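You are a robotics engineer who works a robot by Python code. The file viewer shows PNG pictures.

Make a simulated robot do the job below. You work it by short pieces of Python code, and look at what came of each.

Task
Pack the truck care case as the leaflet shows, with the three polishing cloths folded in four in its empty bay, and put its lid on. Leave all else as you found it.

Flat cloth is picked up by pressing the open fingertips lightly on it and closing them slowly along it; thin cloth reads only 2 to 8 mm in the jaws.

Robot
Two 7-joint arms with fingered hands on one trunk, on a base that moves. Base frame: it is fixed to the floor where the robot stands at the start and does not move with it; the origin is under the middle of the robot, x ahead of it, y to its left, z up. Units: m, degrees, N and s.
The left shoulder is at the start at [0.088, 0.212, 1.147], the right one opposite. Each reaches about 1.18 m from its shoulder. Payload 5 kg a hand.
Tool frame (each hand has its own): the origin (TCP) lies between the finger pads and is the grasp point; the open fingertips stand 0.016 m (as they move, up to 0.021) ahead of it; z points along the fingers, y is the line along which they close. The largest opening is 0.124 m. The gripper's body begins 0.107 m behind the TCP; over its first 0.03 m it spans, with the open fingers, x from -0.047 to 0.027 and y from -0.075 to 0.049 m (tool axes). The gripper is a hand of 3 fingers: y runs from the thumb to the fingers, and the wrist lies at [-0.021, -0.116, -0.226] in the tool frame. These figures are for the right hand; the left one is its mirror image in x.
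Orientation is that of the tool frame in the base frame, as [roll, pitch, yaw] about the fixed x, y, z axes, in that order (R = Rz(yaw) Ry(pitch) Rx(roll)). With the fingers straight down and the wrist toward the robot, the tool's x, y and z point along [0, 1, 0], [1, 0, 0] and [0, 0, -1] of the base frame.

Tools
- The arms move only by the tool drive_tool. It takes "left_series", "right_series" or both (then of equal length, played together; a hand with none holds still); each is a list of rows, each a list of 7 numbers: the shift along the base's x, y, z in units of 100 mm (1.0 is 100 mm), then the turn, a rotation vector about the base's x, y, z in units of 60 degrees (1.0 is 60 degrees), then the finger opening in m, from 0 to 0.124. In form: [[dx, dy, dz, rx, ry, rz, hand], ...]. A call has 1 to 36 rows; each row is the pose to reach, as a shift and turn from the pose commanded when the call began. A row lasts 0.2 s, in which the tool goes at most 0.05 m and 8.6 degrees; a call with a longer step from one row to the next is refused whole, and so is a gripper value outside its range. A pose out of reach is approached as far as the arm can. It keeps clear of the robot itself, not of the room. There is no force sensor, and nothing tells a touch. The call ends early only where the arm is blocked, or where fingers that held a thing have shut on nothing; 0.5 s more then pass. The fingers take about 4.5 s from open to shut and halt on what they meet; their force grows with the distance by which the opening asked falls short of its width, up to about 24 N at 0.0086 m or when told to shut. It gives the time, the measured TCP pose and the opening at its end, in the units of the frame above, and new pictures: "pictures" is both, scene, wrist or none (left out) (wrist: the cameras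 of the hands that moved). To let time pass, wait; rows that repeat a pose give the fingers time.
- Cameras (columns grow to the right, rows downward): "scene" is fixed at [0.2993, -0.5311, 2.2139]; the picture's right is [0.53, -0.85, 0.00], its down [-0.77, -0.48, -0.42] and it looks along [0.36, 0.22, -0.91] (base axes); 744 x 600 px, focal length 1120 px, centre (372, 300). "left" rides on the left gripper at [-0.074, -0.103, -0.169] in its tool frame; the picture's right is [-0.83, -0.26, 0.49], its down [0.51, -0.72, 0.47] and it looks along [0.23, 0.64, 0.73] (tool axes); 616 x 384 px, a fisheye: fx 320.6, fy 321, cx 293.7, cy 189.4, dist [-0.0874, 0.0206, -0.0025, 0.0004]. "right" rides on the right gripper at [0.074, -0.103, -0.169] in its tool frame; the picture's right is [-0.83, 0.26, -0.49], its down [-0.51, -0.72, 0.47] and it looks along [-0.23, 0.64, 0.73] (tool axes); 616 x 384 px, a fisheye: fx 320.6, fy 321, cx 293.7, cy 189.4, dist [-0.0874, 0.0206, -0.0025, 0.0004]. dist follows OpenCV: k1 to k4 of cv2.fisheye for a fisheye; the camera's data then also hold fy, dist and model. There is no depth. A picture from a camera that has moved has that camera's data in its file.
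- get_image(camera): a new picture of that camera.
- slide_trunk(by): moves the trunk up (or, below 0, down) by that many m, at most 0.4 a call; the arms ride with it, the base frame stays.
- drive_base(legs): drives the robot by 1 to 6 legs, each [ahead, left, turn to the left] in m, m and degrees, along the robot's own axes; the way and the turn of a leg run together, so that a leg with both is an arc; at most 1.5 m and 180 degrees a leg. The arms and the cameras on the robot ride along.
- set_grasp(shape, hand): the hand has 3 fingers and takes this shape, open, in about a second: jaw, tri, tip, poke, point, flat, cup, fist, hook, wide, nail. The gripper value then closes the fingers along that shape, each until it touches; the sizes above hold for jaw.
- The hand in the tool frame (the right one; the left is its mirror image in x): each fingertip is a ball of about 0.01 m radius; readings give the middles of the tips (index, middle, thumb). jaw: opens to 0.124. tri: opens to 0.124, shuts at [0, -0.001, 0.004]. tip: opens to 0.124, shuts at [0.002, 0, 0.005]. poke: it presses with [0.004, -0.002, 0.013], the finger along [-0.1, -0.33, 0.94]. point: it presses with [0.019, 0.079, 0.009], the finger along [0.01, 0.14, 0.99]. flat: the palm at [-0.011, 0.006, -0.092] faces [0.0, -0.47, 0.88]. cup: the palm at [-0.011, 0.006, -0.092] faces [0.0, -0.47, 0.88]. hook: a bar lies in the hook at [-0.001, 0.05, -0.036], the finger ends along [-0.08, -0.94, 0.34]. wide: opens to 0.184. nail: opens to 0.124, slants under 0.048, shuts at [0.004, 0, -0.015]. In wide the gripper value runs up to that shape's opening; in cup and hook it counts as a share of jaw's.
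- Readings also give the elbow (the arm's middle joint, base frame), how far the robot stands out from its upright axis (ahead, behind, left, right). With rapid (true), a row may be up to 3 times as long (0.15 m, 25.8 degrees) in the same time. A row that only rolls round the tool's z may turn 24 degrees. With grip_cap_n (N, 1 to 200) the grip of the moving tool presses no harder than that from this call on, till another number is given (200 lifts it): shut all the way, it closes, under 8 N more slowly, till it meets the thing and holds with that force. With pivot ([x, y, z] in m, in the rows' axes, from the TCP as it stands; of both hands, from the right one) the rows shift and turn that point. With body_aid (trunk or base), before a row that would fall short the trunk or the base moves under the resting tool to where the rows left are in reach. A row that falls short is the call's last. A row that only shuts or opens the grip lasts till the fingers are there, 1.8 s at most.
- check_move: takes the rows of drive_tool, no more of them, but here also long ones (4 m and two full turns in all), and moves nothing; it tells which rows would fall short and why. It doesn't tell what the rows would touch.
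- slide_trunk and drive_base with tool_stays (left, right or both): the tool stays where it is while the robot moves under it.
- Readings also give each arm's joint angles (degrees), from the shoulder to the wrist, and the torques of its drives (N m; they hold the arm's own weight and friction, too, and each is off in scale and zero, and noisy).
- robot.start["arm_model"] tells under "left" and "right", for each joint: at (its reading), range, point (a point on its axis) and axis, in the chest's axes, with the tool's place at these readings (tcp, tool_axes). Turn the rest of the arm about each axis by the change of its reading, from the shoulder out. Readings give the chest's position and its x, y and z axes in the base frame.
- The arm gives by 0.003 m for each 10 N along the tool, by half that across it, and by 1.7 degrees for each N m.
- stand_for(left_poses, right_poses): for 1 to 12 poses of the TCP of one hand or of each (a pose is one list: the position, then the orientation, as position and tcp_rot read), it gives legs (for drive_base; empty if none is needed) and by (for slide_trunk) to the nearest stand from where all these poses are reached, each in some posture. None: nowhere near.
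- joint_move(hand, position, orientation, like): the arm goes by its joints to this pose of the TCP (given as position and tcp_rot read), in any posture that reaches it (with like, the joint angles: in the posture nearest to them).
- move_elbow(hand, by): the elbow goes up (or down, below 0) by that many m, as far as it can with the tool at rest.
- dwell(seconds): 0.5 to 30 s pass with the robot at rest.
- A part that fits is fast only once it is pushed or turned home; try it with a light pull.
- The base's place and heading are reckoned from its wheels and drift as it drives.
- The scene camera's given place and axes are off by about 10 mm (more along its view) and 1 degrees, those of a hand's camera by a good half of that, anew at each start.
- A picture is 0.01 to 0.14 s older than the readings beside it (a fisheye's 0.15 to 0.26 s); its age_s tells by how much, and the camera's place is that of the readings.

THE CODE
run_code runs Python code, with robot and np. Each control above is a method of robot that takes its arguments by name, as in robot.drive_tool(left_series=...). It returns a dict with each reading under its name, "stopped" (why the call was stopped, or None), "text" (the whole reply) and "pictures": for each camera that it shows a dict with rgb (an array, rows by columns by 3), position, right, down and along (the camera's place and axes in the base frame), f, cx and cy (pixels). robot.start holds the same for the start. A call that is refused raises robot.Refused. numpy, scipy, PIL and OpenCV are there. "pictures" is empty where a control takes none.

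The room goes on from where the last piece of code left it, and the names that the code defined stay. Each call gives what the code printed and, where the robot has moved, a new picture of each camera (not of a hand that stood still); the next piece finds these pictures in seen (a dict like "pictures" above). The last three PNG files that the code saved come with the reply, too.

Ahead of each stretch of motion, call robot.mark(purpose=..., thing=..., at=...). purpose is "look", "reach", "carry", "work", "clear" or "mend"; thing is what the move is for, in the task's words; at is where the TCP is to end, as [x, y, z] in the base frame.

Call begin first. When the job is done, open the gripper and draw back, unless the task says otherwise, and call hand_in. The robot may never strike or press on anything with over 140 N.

Request:
begin()

```text
The code runs in /workdir/runs/start0.
time: 0.0
left_position: [0.6955, 0.0259, 1.0414]
left_tcp_rot: [180.0, -0.3, 90.1]
left_grip_width: 0.1238
left_shape: jaw
left_fingertips: [[-0.0098, 0.0706, 0.0043], [0.0156, 0.0724, 0.0048], [0.0001, -0.0724, 0.0025]]
left_joint angles: [124.3, 36.5, -75.6, 118.5, 61.3, -96.4, 76.8]
left_joint torques: [34.25, 1.34, 22.6, -2.68, -1.3, 0.46, -0.33]
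left_elbow: [0.493, 0.468, 1.1651]
right_position: [0.4338, -0.5423, 0.9597]
right_tcp_rot: [179.8, 0.2, 90.2]
right_grip_width: 0.1238
right_shape: jaw
right_fingertips: [[0.0085, 0.0708, 0.0042], [-0.0166, 0.072, 0.0048], [0.0006, -0.072, 0.0015]]
right_joint angles: [43.9, 145.8, -51.7, 134.8, 35.3, 3.7, 85.3]
right_joint torques: [8.33, 29.24, 9.86, -8.07, 0.11, 0.48, -0.24]
right_elbow: [0.039, -0.504, 1.524]
trunk travel left (down, up): [-0.339, 0.224]
robot x, y, heading: [-0.0036, 0.0012, -0.2]
stands out: [0.79, 0.29, 0.55, 0.64]
chest position: [0.0713, 0.0, 1.1579]
chest axes: [[0.8377, 0.0001, -0.5461], [-0.0001, 1.0, 0.0], [0.5461, 0.0, 0.8377]]
at 0 s; pictures: scene, right, left
```

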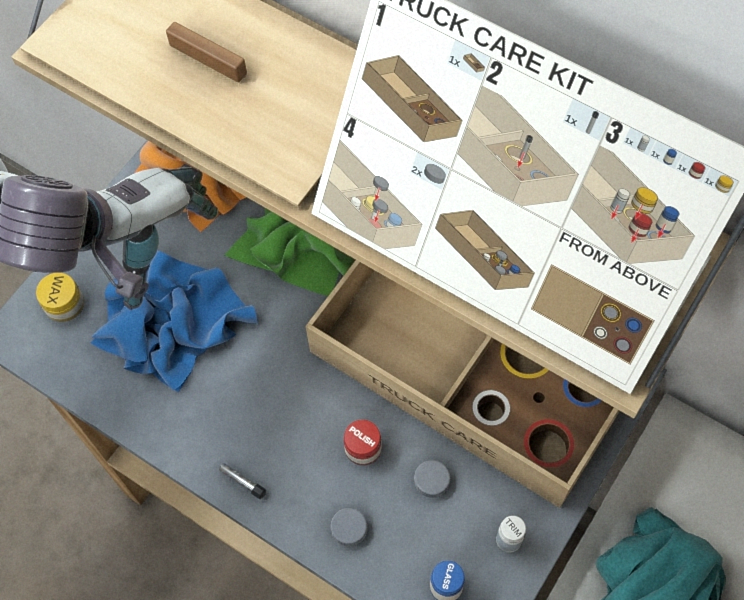

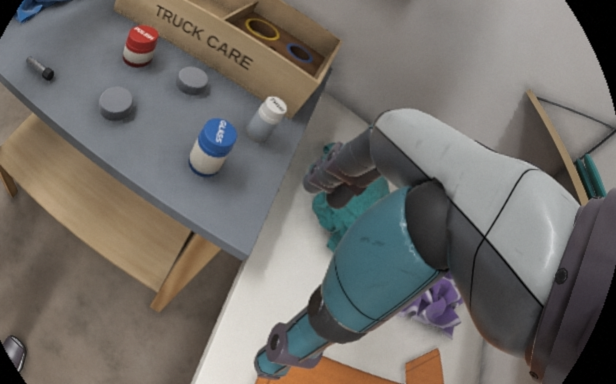

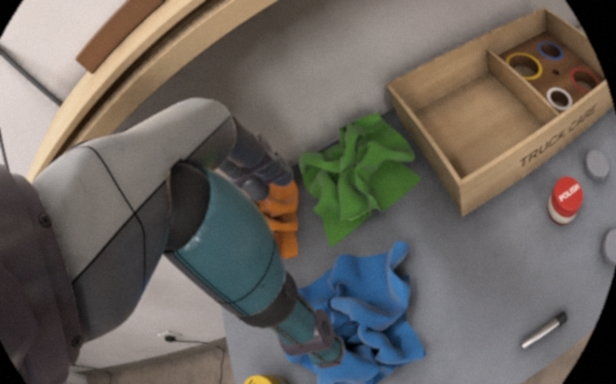

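```python
import numpy as np, cv2, json, time
from PIL import Image
S=robot.start
print(S.keys())
for k,v in S['pictures'].items():
    print(k,{a:(b if a!='rgb' else b.shape) for a,b in v.items()})
print(S['arm_model'])
sc=S['pictures']['scene']['rgb']
Image.fromarray(sc).save('sc0.png')
Image.fromarray(sc[0:400,300:744]).resize((444*3,1200),Image.LANCZOS).save('leaf.png')
print([a for a in dir(robot) if not a.startswith('_')])
```

```text
dict_keys(['stopped', 'text', 'time', 'left_position', 'left_tcp_rot', 'left_grip_width', 'left_shape', 'left_fingertips', 'left_joint angles', 'left_joint torques', 'left_elbow', 'right_position', 'right_tcp_rot', 'right_grip_width', 'right_shape', 'right_fingertips', 'right_joint angles', 'right_joint torques', 'right_elbow', 'trunk travel left (down, up)', 'robot x, y, heading', 'stands out', 'chest position', 'chest axes', 'pictures', 'arm_model'])
scene {'position': array([ 0.2993, -0.5311,  2.2139]), 'right': array([ 0.5265, -0.8502,  0.    ]), 'down': array([-0.7715, -0.4778, -0.4201]), 'along': array([ 0.3571,  0.2212, -0.9075]), 'f': 1119.6, 'cx': 372.0, 'cy': 300.0, 'age_s': 0.034, 'rgb': (600, 744, 3)}
right {'position': array([ 0.3296, -0.4682,  1.1276]), 'right': array([ 0.263 , -0.827 ,  0.4969]), 'down': array([-0.7171, -0.5122, -0.4728]), 'along': array([ 0.6455, -0.232 , -0.7277]), 'f': 320.6, 'cx': 293.7, 'cy': 189.4, 'fy': 321.0, 'dist': array([-0.0874,  0.0206, -0.0025,  0.0004]), 'model': 'fisheye', 'age_s': 0.193, 'rgb': (384, 616, 3)}
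left {'position': array([ 0.5926, -0.0486,  1.2106]), 'right': array([-0.2596, -0.8287, -0.4958]), 'down': array([-0.7227,  0.5072, -0.4695]), 'along': array([ 0.6406,  0.2364, -0.7306]), 'f': 320.6, 'cx': 293.7, 'cy': 189.4, 'fy': 321.0, 'dist': array([-0.0874,  0.0206, -0.0025,  0.0004]), 'model': 'fisheye', 'age_s': 0.218, 'rgb': (384, 616, 3)}
{'left': {'at': [124.31, 36.46, -75.59, 118.55, 61.27, -96.38, 76.77], 'range': [[-66.0, 170.0], [-23.0, 147.0], [-147.0, 147.0], [2.0, 144.0], [-164.0, 164.0], [-115.0, 115.0], [-172.0, 172.0]], 'point': [[0.02, 0.1279, 0.0], [0.02, 0.2117, 0.0], [0.1153, 0.297, 0.065], [0.3498, 0.4681, 0.2359], [0.3733, 0.3366, 0.2944], [0.3664, 0.0459, 0.3692], [0.4181, 0.0461, 0.3504]], 'axis': [[0.0, -1.0, 0.0], [-0.5636, 0.0, 0.826], [-0.6643, -0.5943, -0.4533], [0.6681, -0.2001, -0.7167], [0.023, 0.9682, -0.2489], [-0.331, -0.2276, -0.9158], [-0.9401, -0.0047, 0.3409]], 'slides': [False, False, False, False, False, False, False], 'tcp': [0.5865, 0.0258, 0.2433], 'tool_axes': [[-0.004, 1.0, 0.0028], [0.838, 0.0018, 0.5456], [0.5456, 0.0045, -0.838]]}, 'right': {'at': [43.86, 145.79, -51.67, 134.78, 35.31, 3.66, 85.34], 'range': [[-66.0, 170.0], [-23.0, 147.0], [-147.0, 147.0], [2.0, 144.0], [-164.0, 164.0], [-115.0, 115.0], [-172.0, 172.0]], 'point': [[0.02, -0.128, 0.0], [0.02, -0.2117, 0.0], [-0.0623, -0.2924, 0.0856], [-0.2271, -0.504, 0.2893], [-0.0901, -0.5439, 0.2591], [0.1915, -0.5633, 0.1568], [0.2433, -0.5633, 0.1383]], 'axis': [[0.0, -1.0, 0.0], [-0.721, 0.0, -0.6929], [-0.573, -0.5622, 0.5963], [0.3241, 0.5128, 0.795], [0.938, -0.0645, -0.3407], [0.3358, -0.0764, 0.9388], [0.9416, -0.0008, -0.3368]], 'slides': [False, False, False, False, False, False, False], 'tcp': [0.4121, -0.5423, 0.0319], 'tool_axes': [[-0.0009, 1.0, -0.005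], [0.8356, 0.0035, 0.5493], [0.5493, -0.0036, -0.8356]]}}
['Refused', 'start']
at 0 s; pictures: sc0.png, leaf.png
```

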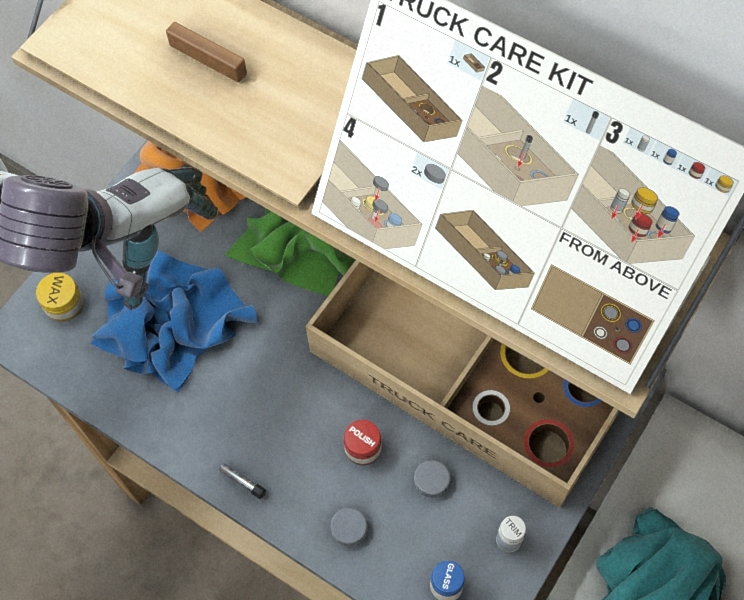

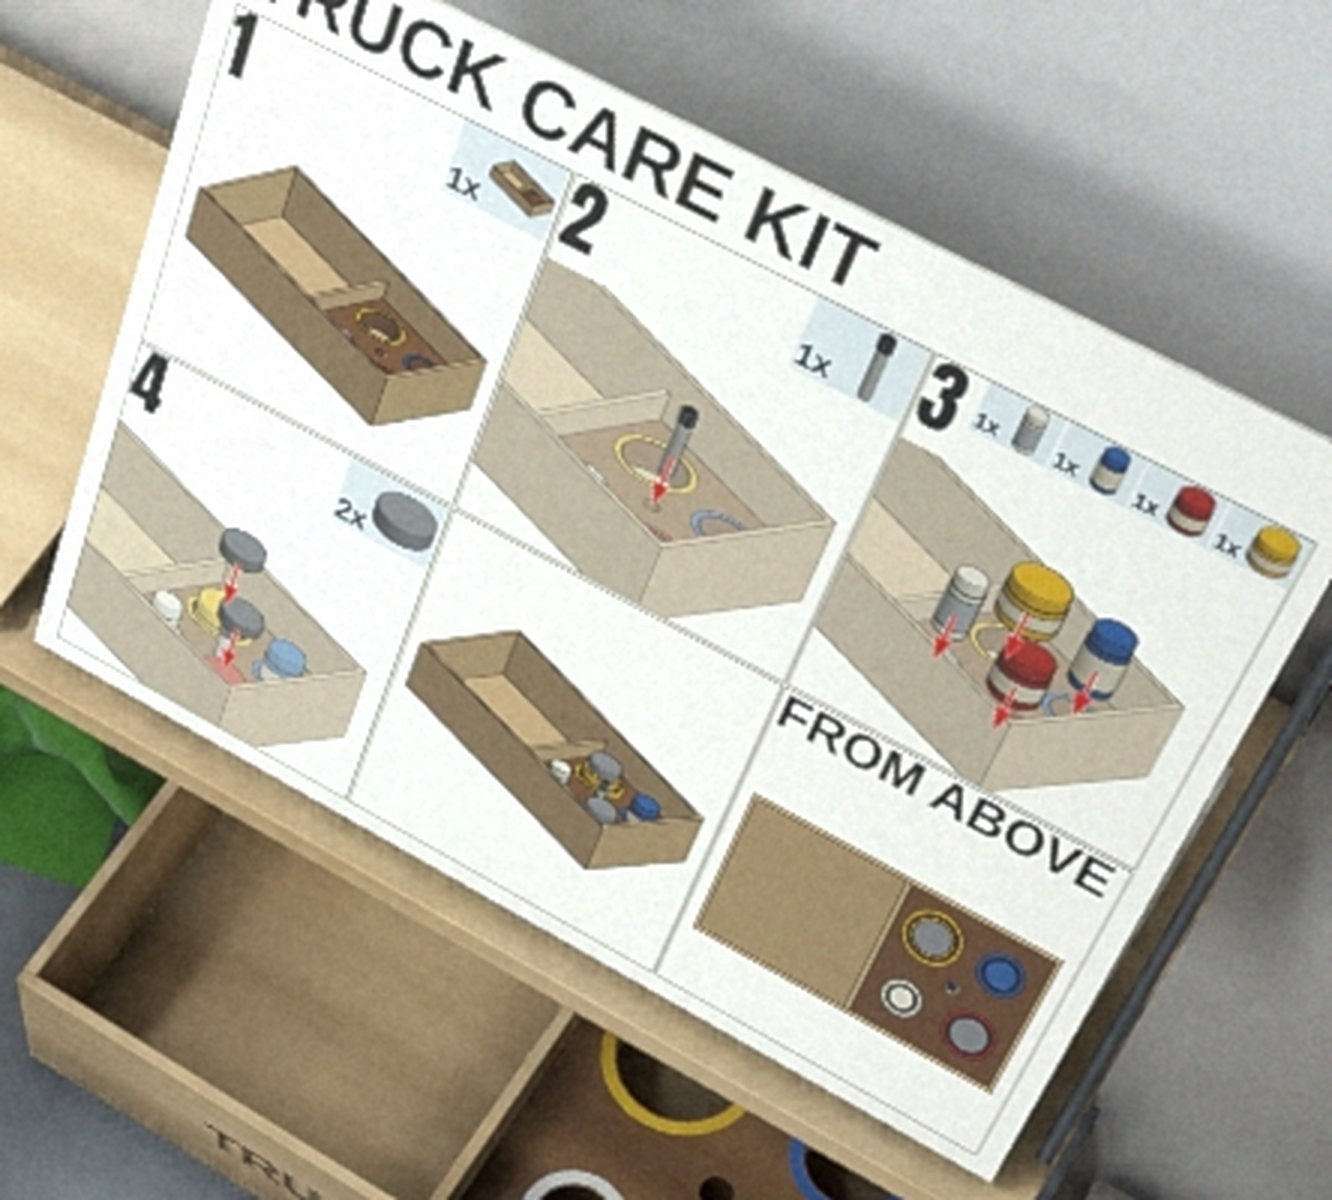

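```python
from scipy.spatial.transform import Rotation as Rot
from scipy.optimize import least_squares
def grab(cam,n=6):
    ims=[];P=None
    for i in range(n):
        r=robot.get_image(camera=cam)
        P=r['pictures'][cam]; ims.append(P['rgb'].astype(np.float32))
    P=dict(P); P['rgb']=np.clip(np.mean(ims,0)+.5,0,255).astype(np.uint8)
    return P
def save(P,name,box=None,s=2,gamma=1.0,grid=0):
    im=P['rgb'] if isinstance(P,dict) else P
    if box is None: box=(0,0,im.shape[1],im.shape[0])
    x0,y0,x1,y1=box
    c=im[y0:y1,x0:x1]
    if gamma!=1: c=(255*(c/255.)**gamma).astype(np.uint8)
    c=cv2.resize(c,None,fx=s,fy=s,interpolation=cv2.INTER_CUBIC)
    if grid:
        c=c.copy()
        for x in range((x0//grid+1)*grid,x1,grid):
            X=int((x-x0+.5)*s); cv2.line(c,(X,0),(X,8),(255,0,255),1); cv2.putText(c,str(x),(X-10,20),0,.4,(255,0,255),1)
            for y in range((y0//grid+1)*grid,y1,grid):
                Y=int((y-y0+.5)*s); cv2.circle(c,(X,Y),1,(255,0,255),-1)
        for y in range((y0//grid+1)*grid,y1,grid):
            Y=int((y-y0+.5)*s); cv2.line(c,(0,Y),(8,Y),(255,0,255),1); cv2.putText(c,str(y),(10,Y+4),0,.4,(255,0,255),1)
    Image.fromarray(c).save(name)
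r=robot.get_image(camera='scene'); print(r['text'], r.keys())
A0={c:grab(c,8) for c in ['scene','left','right']}
save(A0['scene'],'a.png',s=2,grid=50)
save(A0['left'],'b.png',s=2.5,grid=50)
save(A0['right'],'c.png',s=2.5,grid=50)
```

```text
taken dict_keys(['stopped', 'text', 'taken', 'pictures'])
at 0 s; pictures: a.png, b.png, c.png
```

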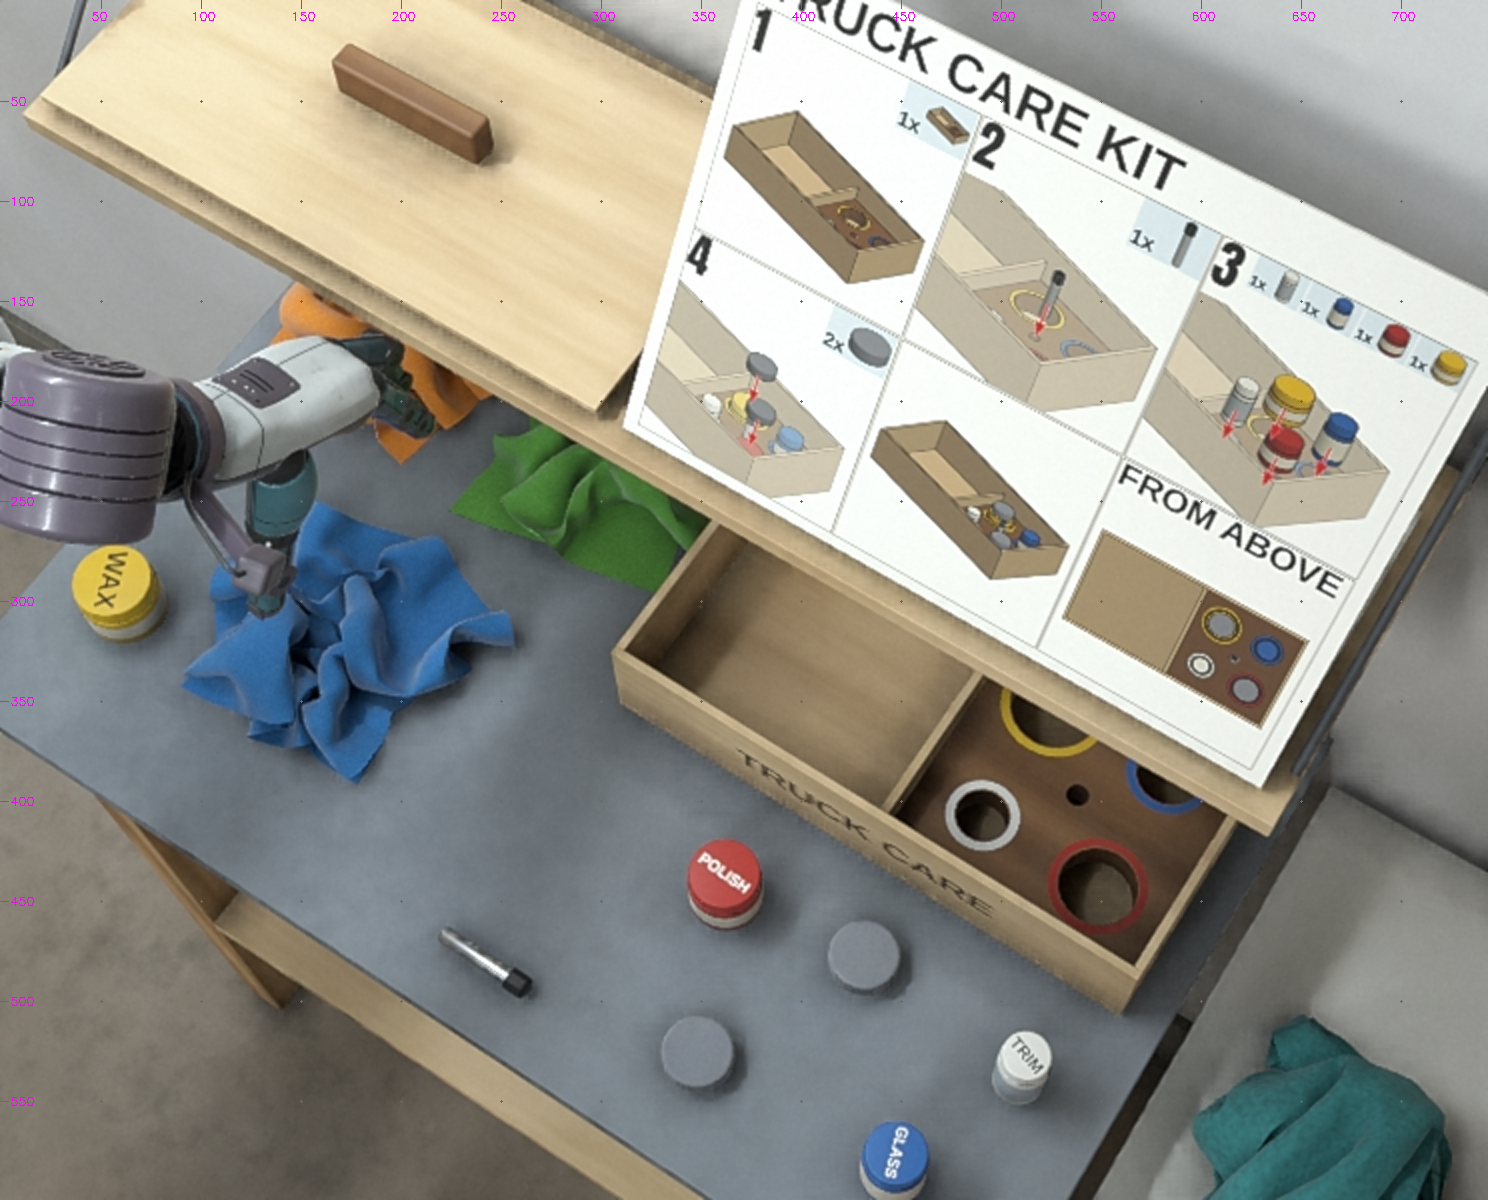

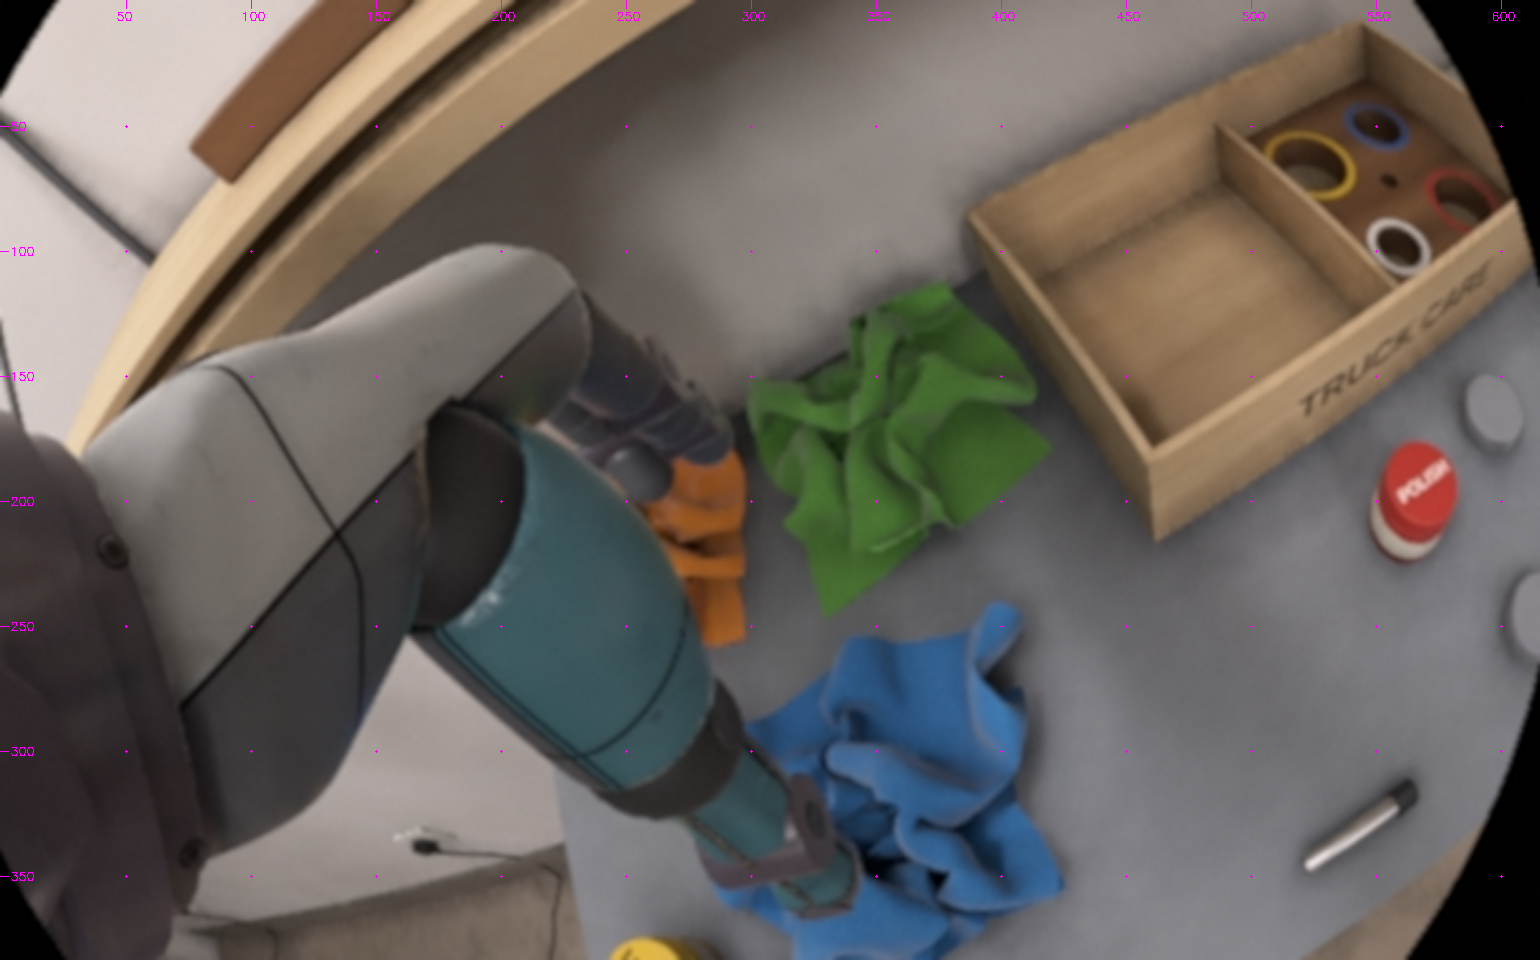

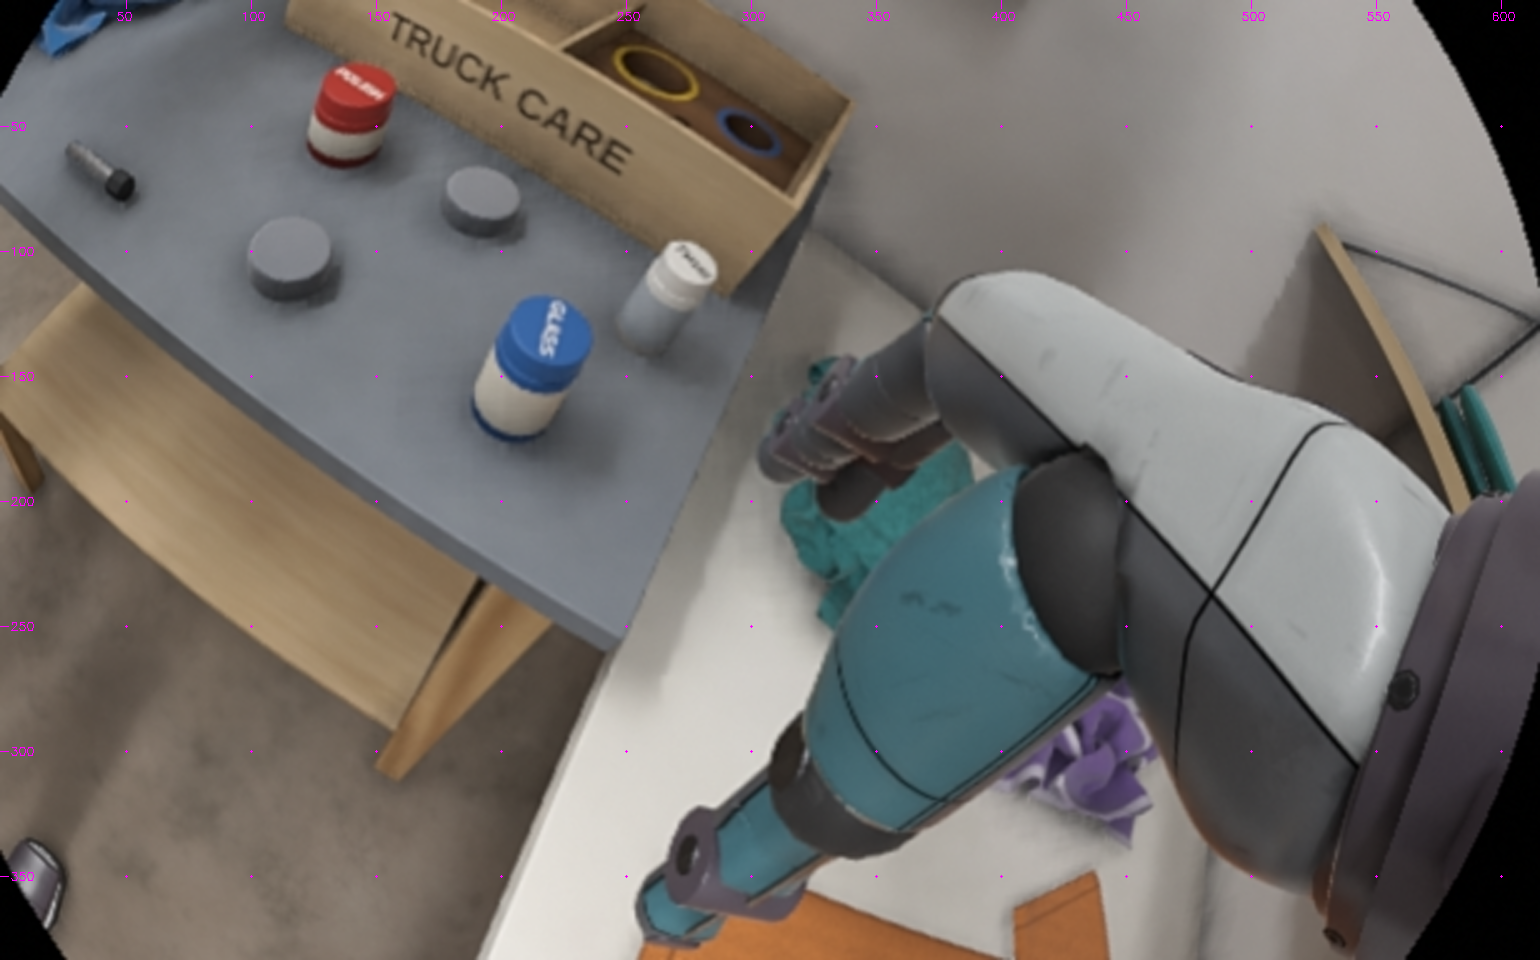

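```python
def camR(P): return np.array([P['right'],P['down'],P['along']]).T
def ray_c(P,u,v):
    x=(u-P['cx'])/P['f']; y=(v-P['cy'])/P.get('fy',P['f'])
    if P.get('model')=='fisheye':
        td=np.hypot(x,y); k=P['dist']; t=td
        for i in range(20):
            f=t*(1+k[0]*t**2+k[1]*t**4+k[2]*t**6+k[3]*t**8)-td
            df=1+3*k[0]*t**2+5*k[1]*t**4+7*k[2]*t**6+9*k[3]*t**8
            t=t-f/df
        s=np.sin(t)/max(td,1e-9)
        return np.array([x*s,y*s,np.cos(t)])
    d=np.array([x,y,1.]); return d/np.linalg.norm(d)
def ray(P,u,v):
    d=camR(P)@ray_c(P,u,v); return np.array(P['position']),d/np.linalg.norm(d)
def proj(P,X):
    X=np.asarray(X,float); c=(X-P['position'])@camR(P)
    if P.get('model')=='fisheye':
        r=np.hypot(c[...,0],c[...,1]); t=np.arctan2(r,c[...,2]); k=P['dist']
        td=t*(1+k[0]*t**2+k[1]*t**4+k[2]*t**6+k[3]*t**8)/np.maximum(r,1e-9)
        return np.stack([P['cx']+P['f']*c[...,0]*td,P['cy']+P['fy']*c[...,1]*td],-1)
    return np.stack([P['cx']+P['f']*c[...,0]/c[...,2],P['cy']+P['f']*c[...,1]/c[...,2]],-1)
def onz(P,u,v,z):
    o,d=ray(P,u,v); return o+d*(z-o[2])/d[2]
def tri(obs):
    A=np.zeros((3,3));b=np.zeros(3)
    for P,u,v in obs:
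        o,d=ray(P,u,v); M=np.eye(3)-np.outer(d,d); A+=M;b+=M@o
    X=np.linalg.solve(A,b)
    return X,[np.round(proj(P,X)-[u,v],1) for P,u,v in obs]
np.set_printoptions(precision=4,suppress=True,linewidth=150)
s_=lambda x,y:(A0['scene'],x/2-.5,y/2-.5)
l_=lambda x,y:(A0['left'],x/2.5-.5,y/2.5-.5)
r_=lambda x,y:(A0['right'],x/2.5-.5,y/2.5-.5)
pts={'polish top':[s_(725,873),l_(1421,483),r_(360,85)],
'pad1 top':[s_(864,954),l_(1494,408),r_(482,194)],
'pad2 top':[s_(697,1050),r_(291,248)],
'glass top':[s_(896,1151),r_(551,329)],
'trim top':[s_(1025,1056),r_(690,263)],
'case FL top':[s_(613,652),l_(1153,457)],
'case FL bot':[s_(622,704),l_(1157,541),r_(287,27)],
'case FR top':[s_(1142,978),r_(793,206)],
'case FR bot':[s_(1124,1012),r_(725,298)],
'case BR top':[l_(1364,24),r_(853,101)],
'yellow':[l_(1310,165),r_(656,73)],
'blue':[l_(1377,126),r_(749,133)],
'white':[s_(983,815),l_(1398,246)],
'red':[s_(1098,886),l_(1462,200)],
'hole':[s_(1077,795),l_(1389,180)],
'gauge tip':[s_(443,935),l_(1308,865),r_(72,148)],
'gauge head':[s_(517,982),l_(1404,795),r_(120,184)],
'blue corner':[s_(356,781),l_(1063,886),r_(53,55)],
'green corner':[s_(452,511),l_(829,616)],
'orange corner':[s_(402,463),l_(745,640)],
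'handle end':[s_(333,60),l_(191,148)],
}
for k,v in pts.items(): print(k,*tri(v))
```

```text
polish top [ 0.6689 -0.2714  0.8529] [array([-10.6,  -8.3]), array([ 4.4, -3.4]), array([3.7, 6.3])]
pad1 top [ 0.6784 -0.3715  0.8195] [array([-9.7, -7.3]), array([ 1.9, -2.6]), array([4.4, 6.5])]
pad2 top [ 0.556  -0.3245  0.8501] [array([-9. ,  0.4]), array([8.4, 0.6])]
glass top [ 0.5676 -0.4586  0.8767] [array([-8.3, -4.6]), array([8.5, 5.2])]
trim top [ 0.659  -0.4965  0.8758] [array([-7.4, -5.3]), array([6.5, 5. ])]
case FL top [ 0.7629 -0.1429  0.8556] [array([ 1.2, -4.8]), array([3.6, 3.6])]
case FL bot [ 0.7457 -0.139   0.8105] [array([-11. ,  -8.9]), array([ 7.2, -2.8]), array([2.5, 3.8])]
case FR top [ 0.7333 -0.5315  0.8959] [array([-8.9, -6.9]), array([6.9, 5.8])]
case FR bot [ 0.7365 -0.534   0.8075] [array([-7.6, -6.2]), array([5.6, 4.8])]
case BR top [ 0.9274 -0.5236  0.8969] [array([-0.2, -2.3]), array([-2. ,  1.1])]
yellow [ 0.8847 -0.3855  0.8441] [array([-0.1, -1.5]), array([-1.2,  0.6])]
blue [ 0.8813 -0.473   0.8437] [array([-0.1, -1.4]), array([-1.2,  0.7])]
white [ 0.8038 -0.4047  0.8148] [array([ 0.8, -2.3]), array([1.3, 1.5])]
red [ 0.7983 -0.4925  0.8187] [array([ 0.6, -1.7]), array([0.9, 1. ])]
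hole [ 0.8475 -0.4508  0.8187] [array([ 0.7, -2.6]), array([1.4, 1.4])]
gauge tip [ 0.5467 -0.1298  0.8165] [array([-12.4,  -8.6]), array([ 8.1, -3.1]), array([4.1, 4.6])]
gauge head [ 0.5454 -0.1889  0.817 ] [array([-12.2,  -7.9]), array([ 6.2, -3.1]), array([5. , 5.3])]
blue corner [ 0.602  -0.0189  0.8201] [array([-13.5,  -9.2]), array([11.6, -0.3]), array([4.7, 1.7])]
green corner [0.8324 0.0586 0.7539] [array([-3.7, -9.2]), array([8.6, 1.9])]
orange corner [0.8219 0.0953 0.8054] [array([-8.2, -8.3]), array([10.8, -1.7])]
handle end [0.8531 0.0905 1.2099] [array([-6.8, -1.2]), array([ 6.5, -5.4])]
at 0 s; pictures: none, as the robot has not moved
```

```python
def Rof(rpy): return Rot.from_euler('xyz',rpy,degrees=True).as_matrix()
ST=dict(S)
def pose(h,st=None):
    st=st or ST
    return np.array(st[h+'_position']),Rof(st[h+'_tcp_rot'])
for h in ['left','right']:
    p,R=pose(h)
    tips=np.array(ST[h+'_fingertips'])@R.T+p
    print(h,tips,proj(A0['scene'],tips),proj(A0[h],tips))
    print(' cam in tool',R.T@(A0[h]['position']-p),R.T@camR(A0[h]))
save(A0['scene'],'a.png',box=(0,130,300,420),s=4.5,grid=20,gamma=.8)
save(A0['scene'],'b.png',box=(290,240,640,600),s=4,grid=20,gamma=.8)
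save(A0['left'],'c.png',box=(200,0,616,384),s=3.6,grid=20,gamma=.8)
```

```text
left [[0.7661 0.0162 1.037 ]
 [0.7679 0.0417 1.0367]
 [0.6231 0.0259 1.0389]] [[190.6741 194.8947]
 [174.5585 184.4401]
 [112.0165 280.8509]] [[277.6088 175.4487]
 [252.1042 190.3299]
 [320.5421 356.6389]]
 cam in tool [-0.0734 -0.103  -0.1696] [[-0.8308  0.506   0.2315]
 [-0.261  -0.7218  0.641 ]
 [ 0.4915  0.4722  0.7318]]
right [[ 0.5046 -0.5336  0.9557]
 [ 0.5059 -0.5587  0.9552]
 [ 0.3618 -0.542   0.9579]] [[473.5648 642.3288]
 [494.3267 654.0119]
 [412.6824 767.8372]] [[312.2361 175.8206]
 [337.1143 191.1578]
 [267.7409 355.6778]]
 cam in tool [ 0.0739 -0.1034 -0.1685] [[-0.8296 -0.508  -0.2317]
 [ 0.2618 -0.7205  0.6421]
 [-0.4931  0.4721  0.7308]]
at 0 s; pictures: a.png, b.png, c.png
```

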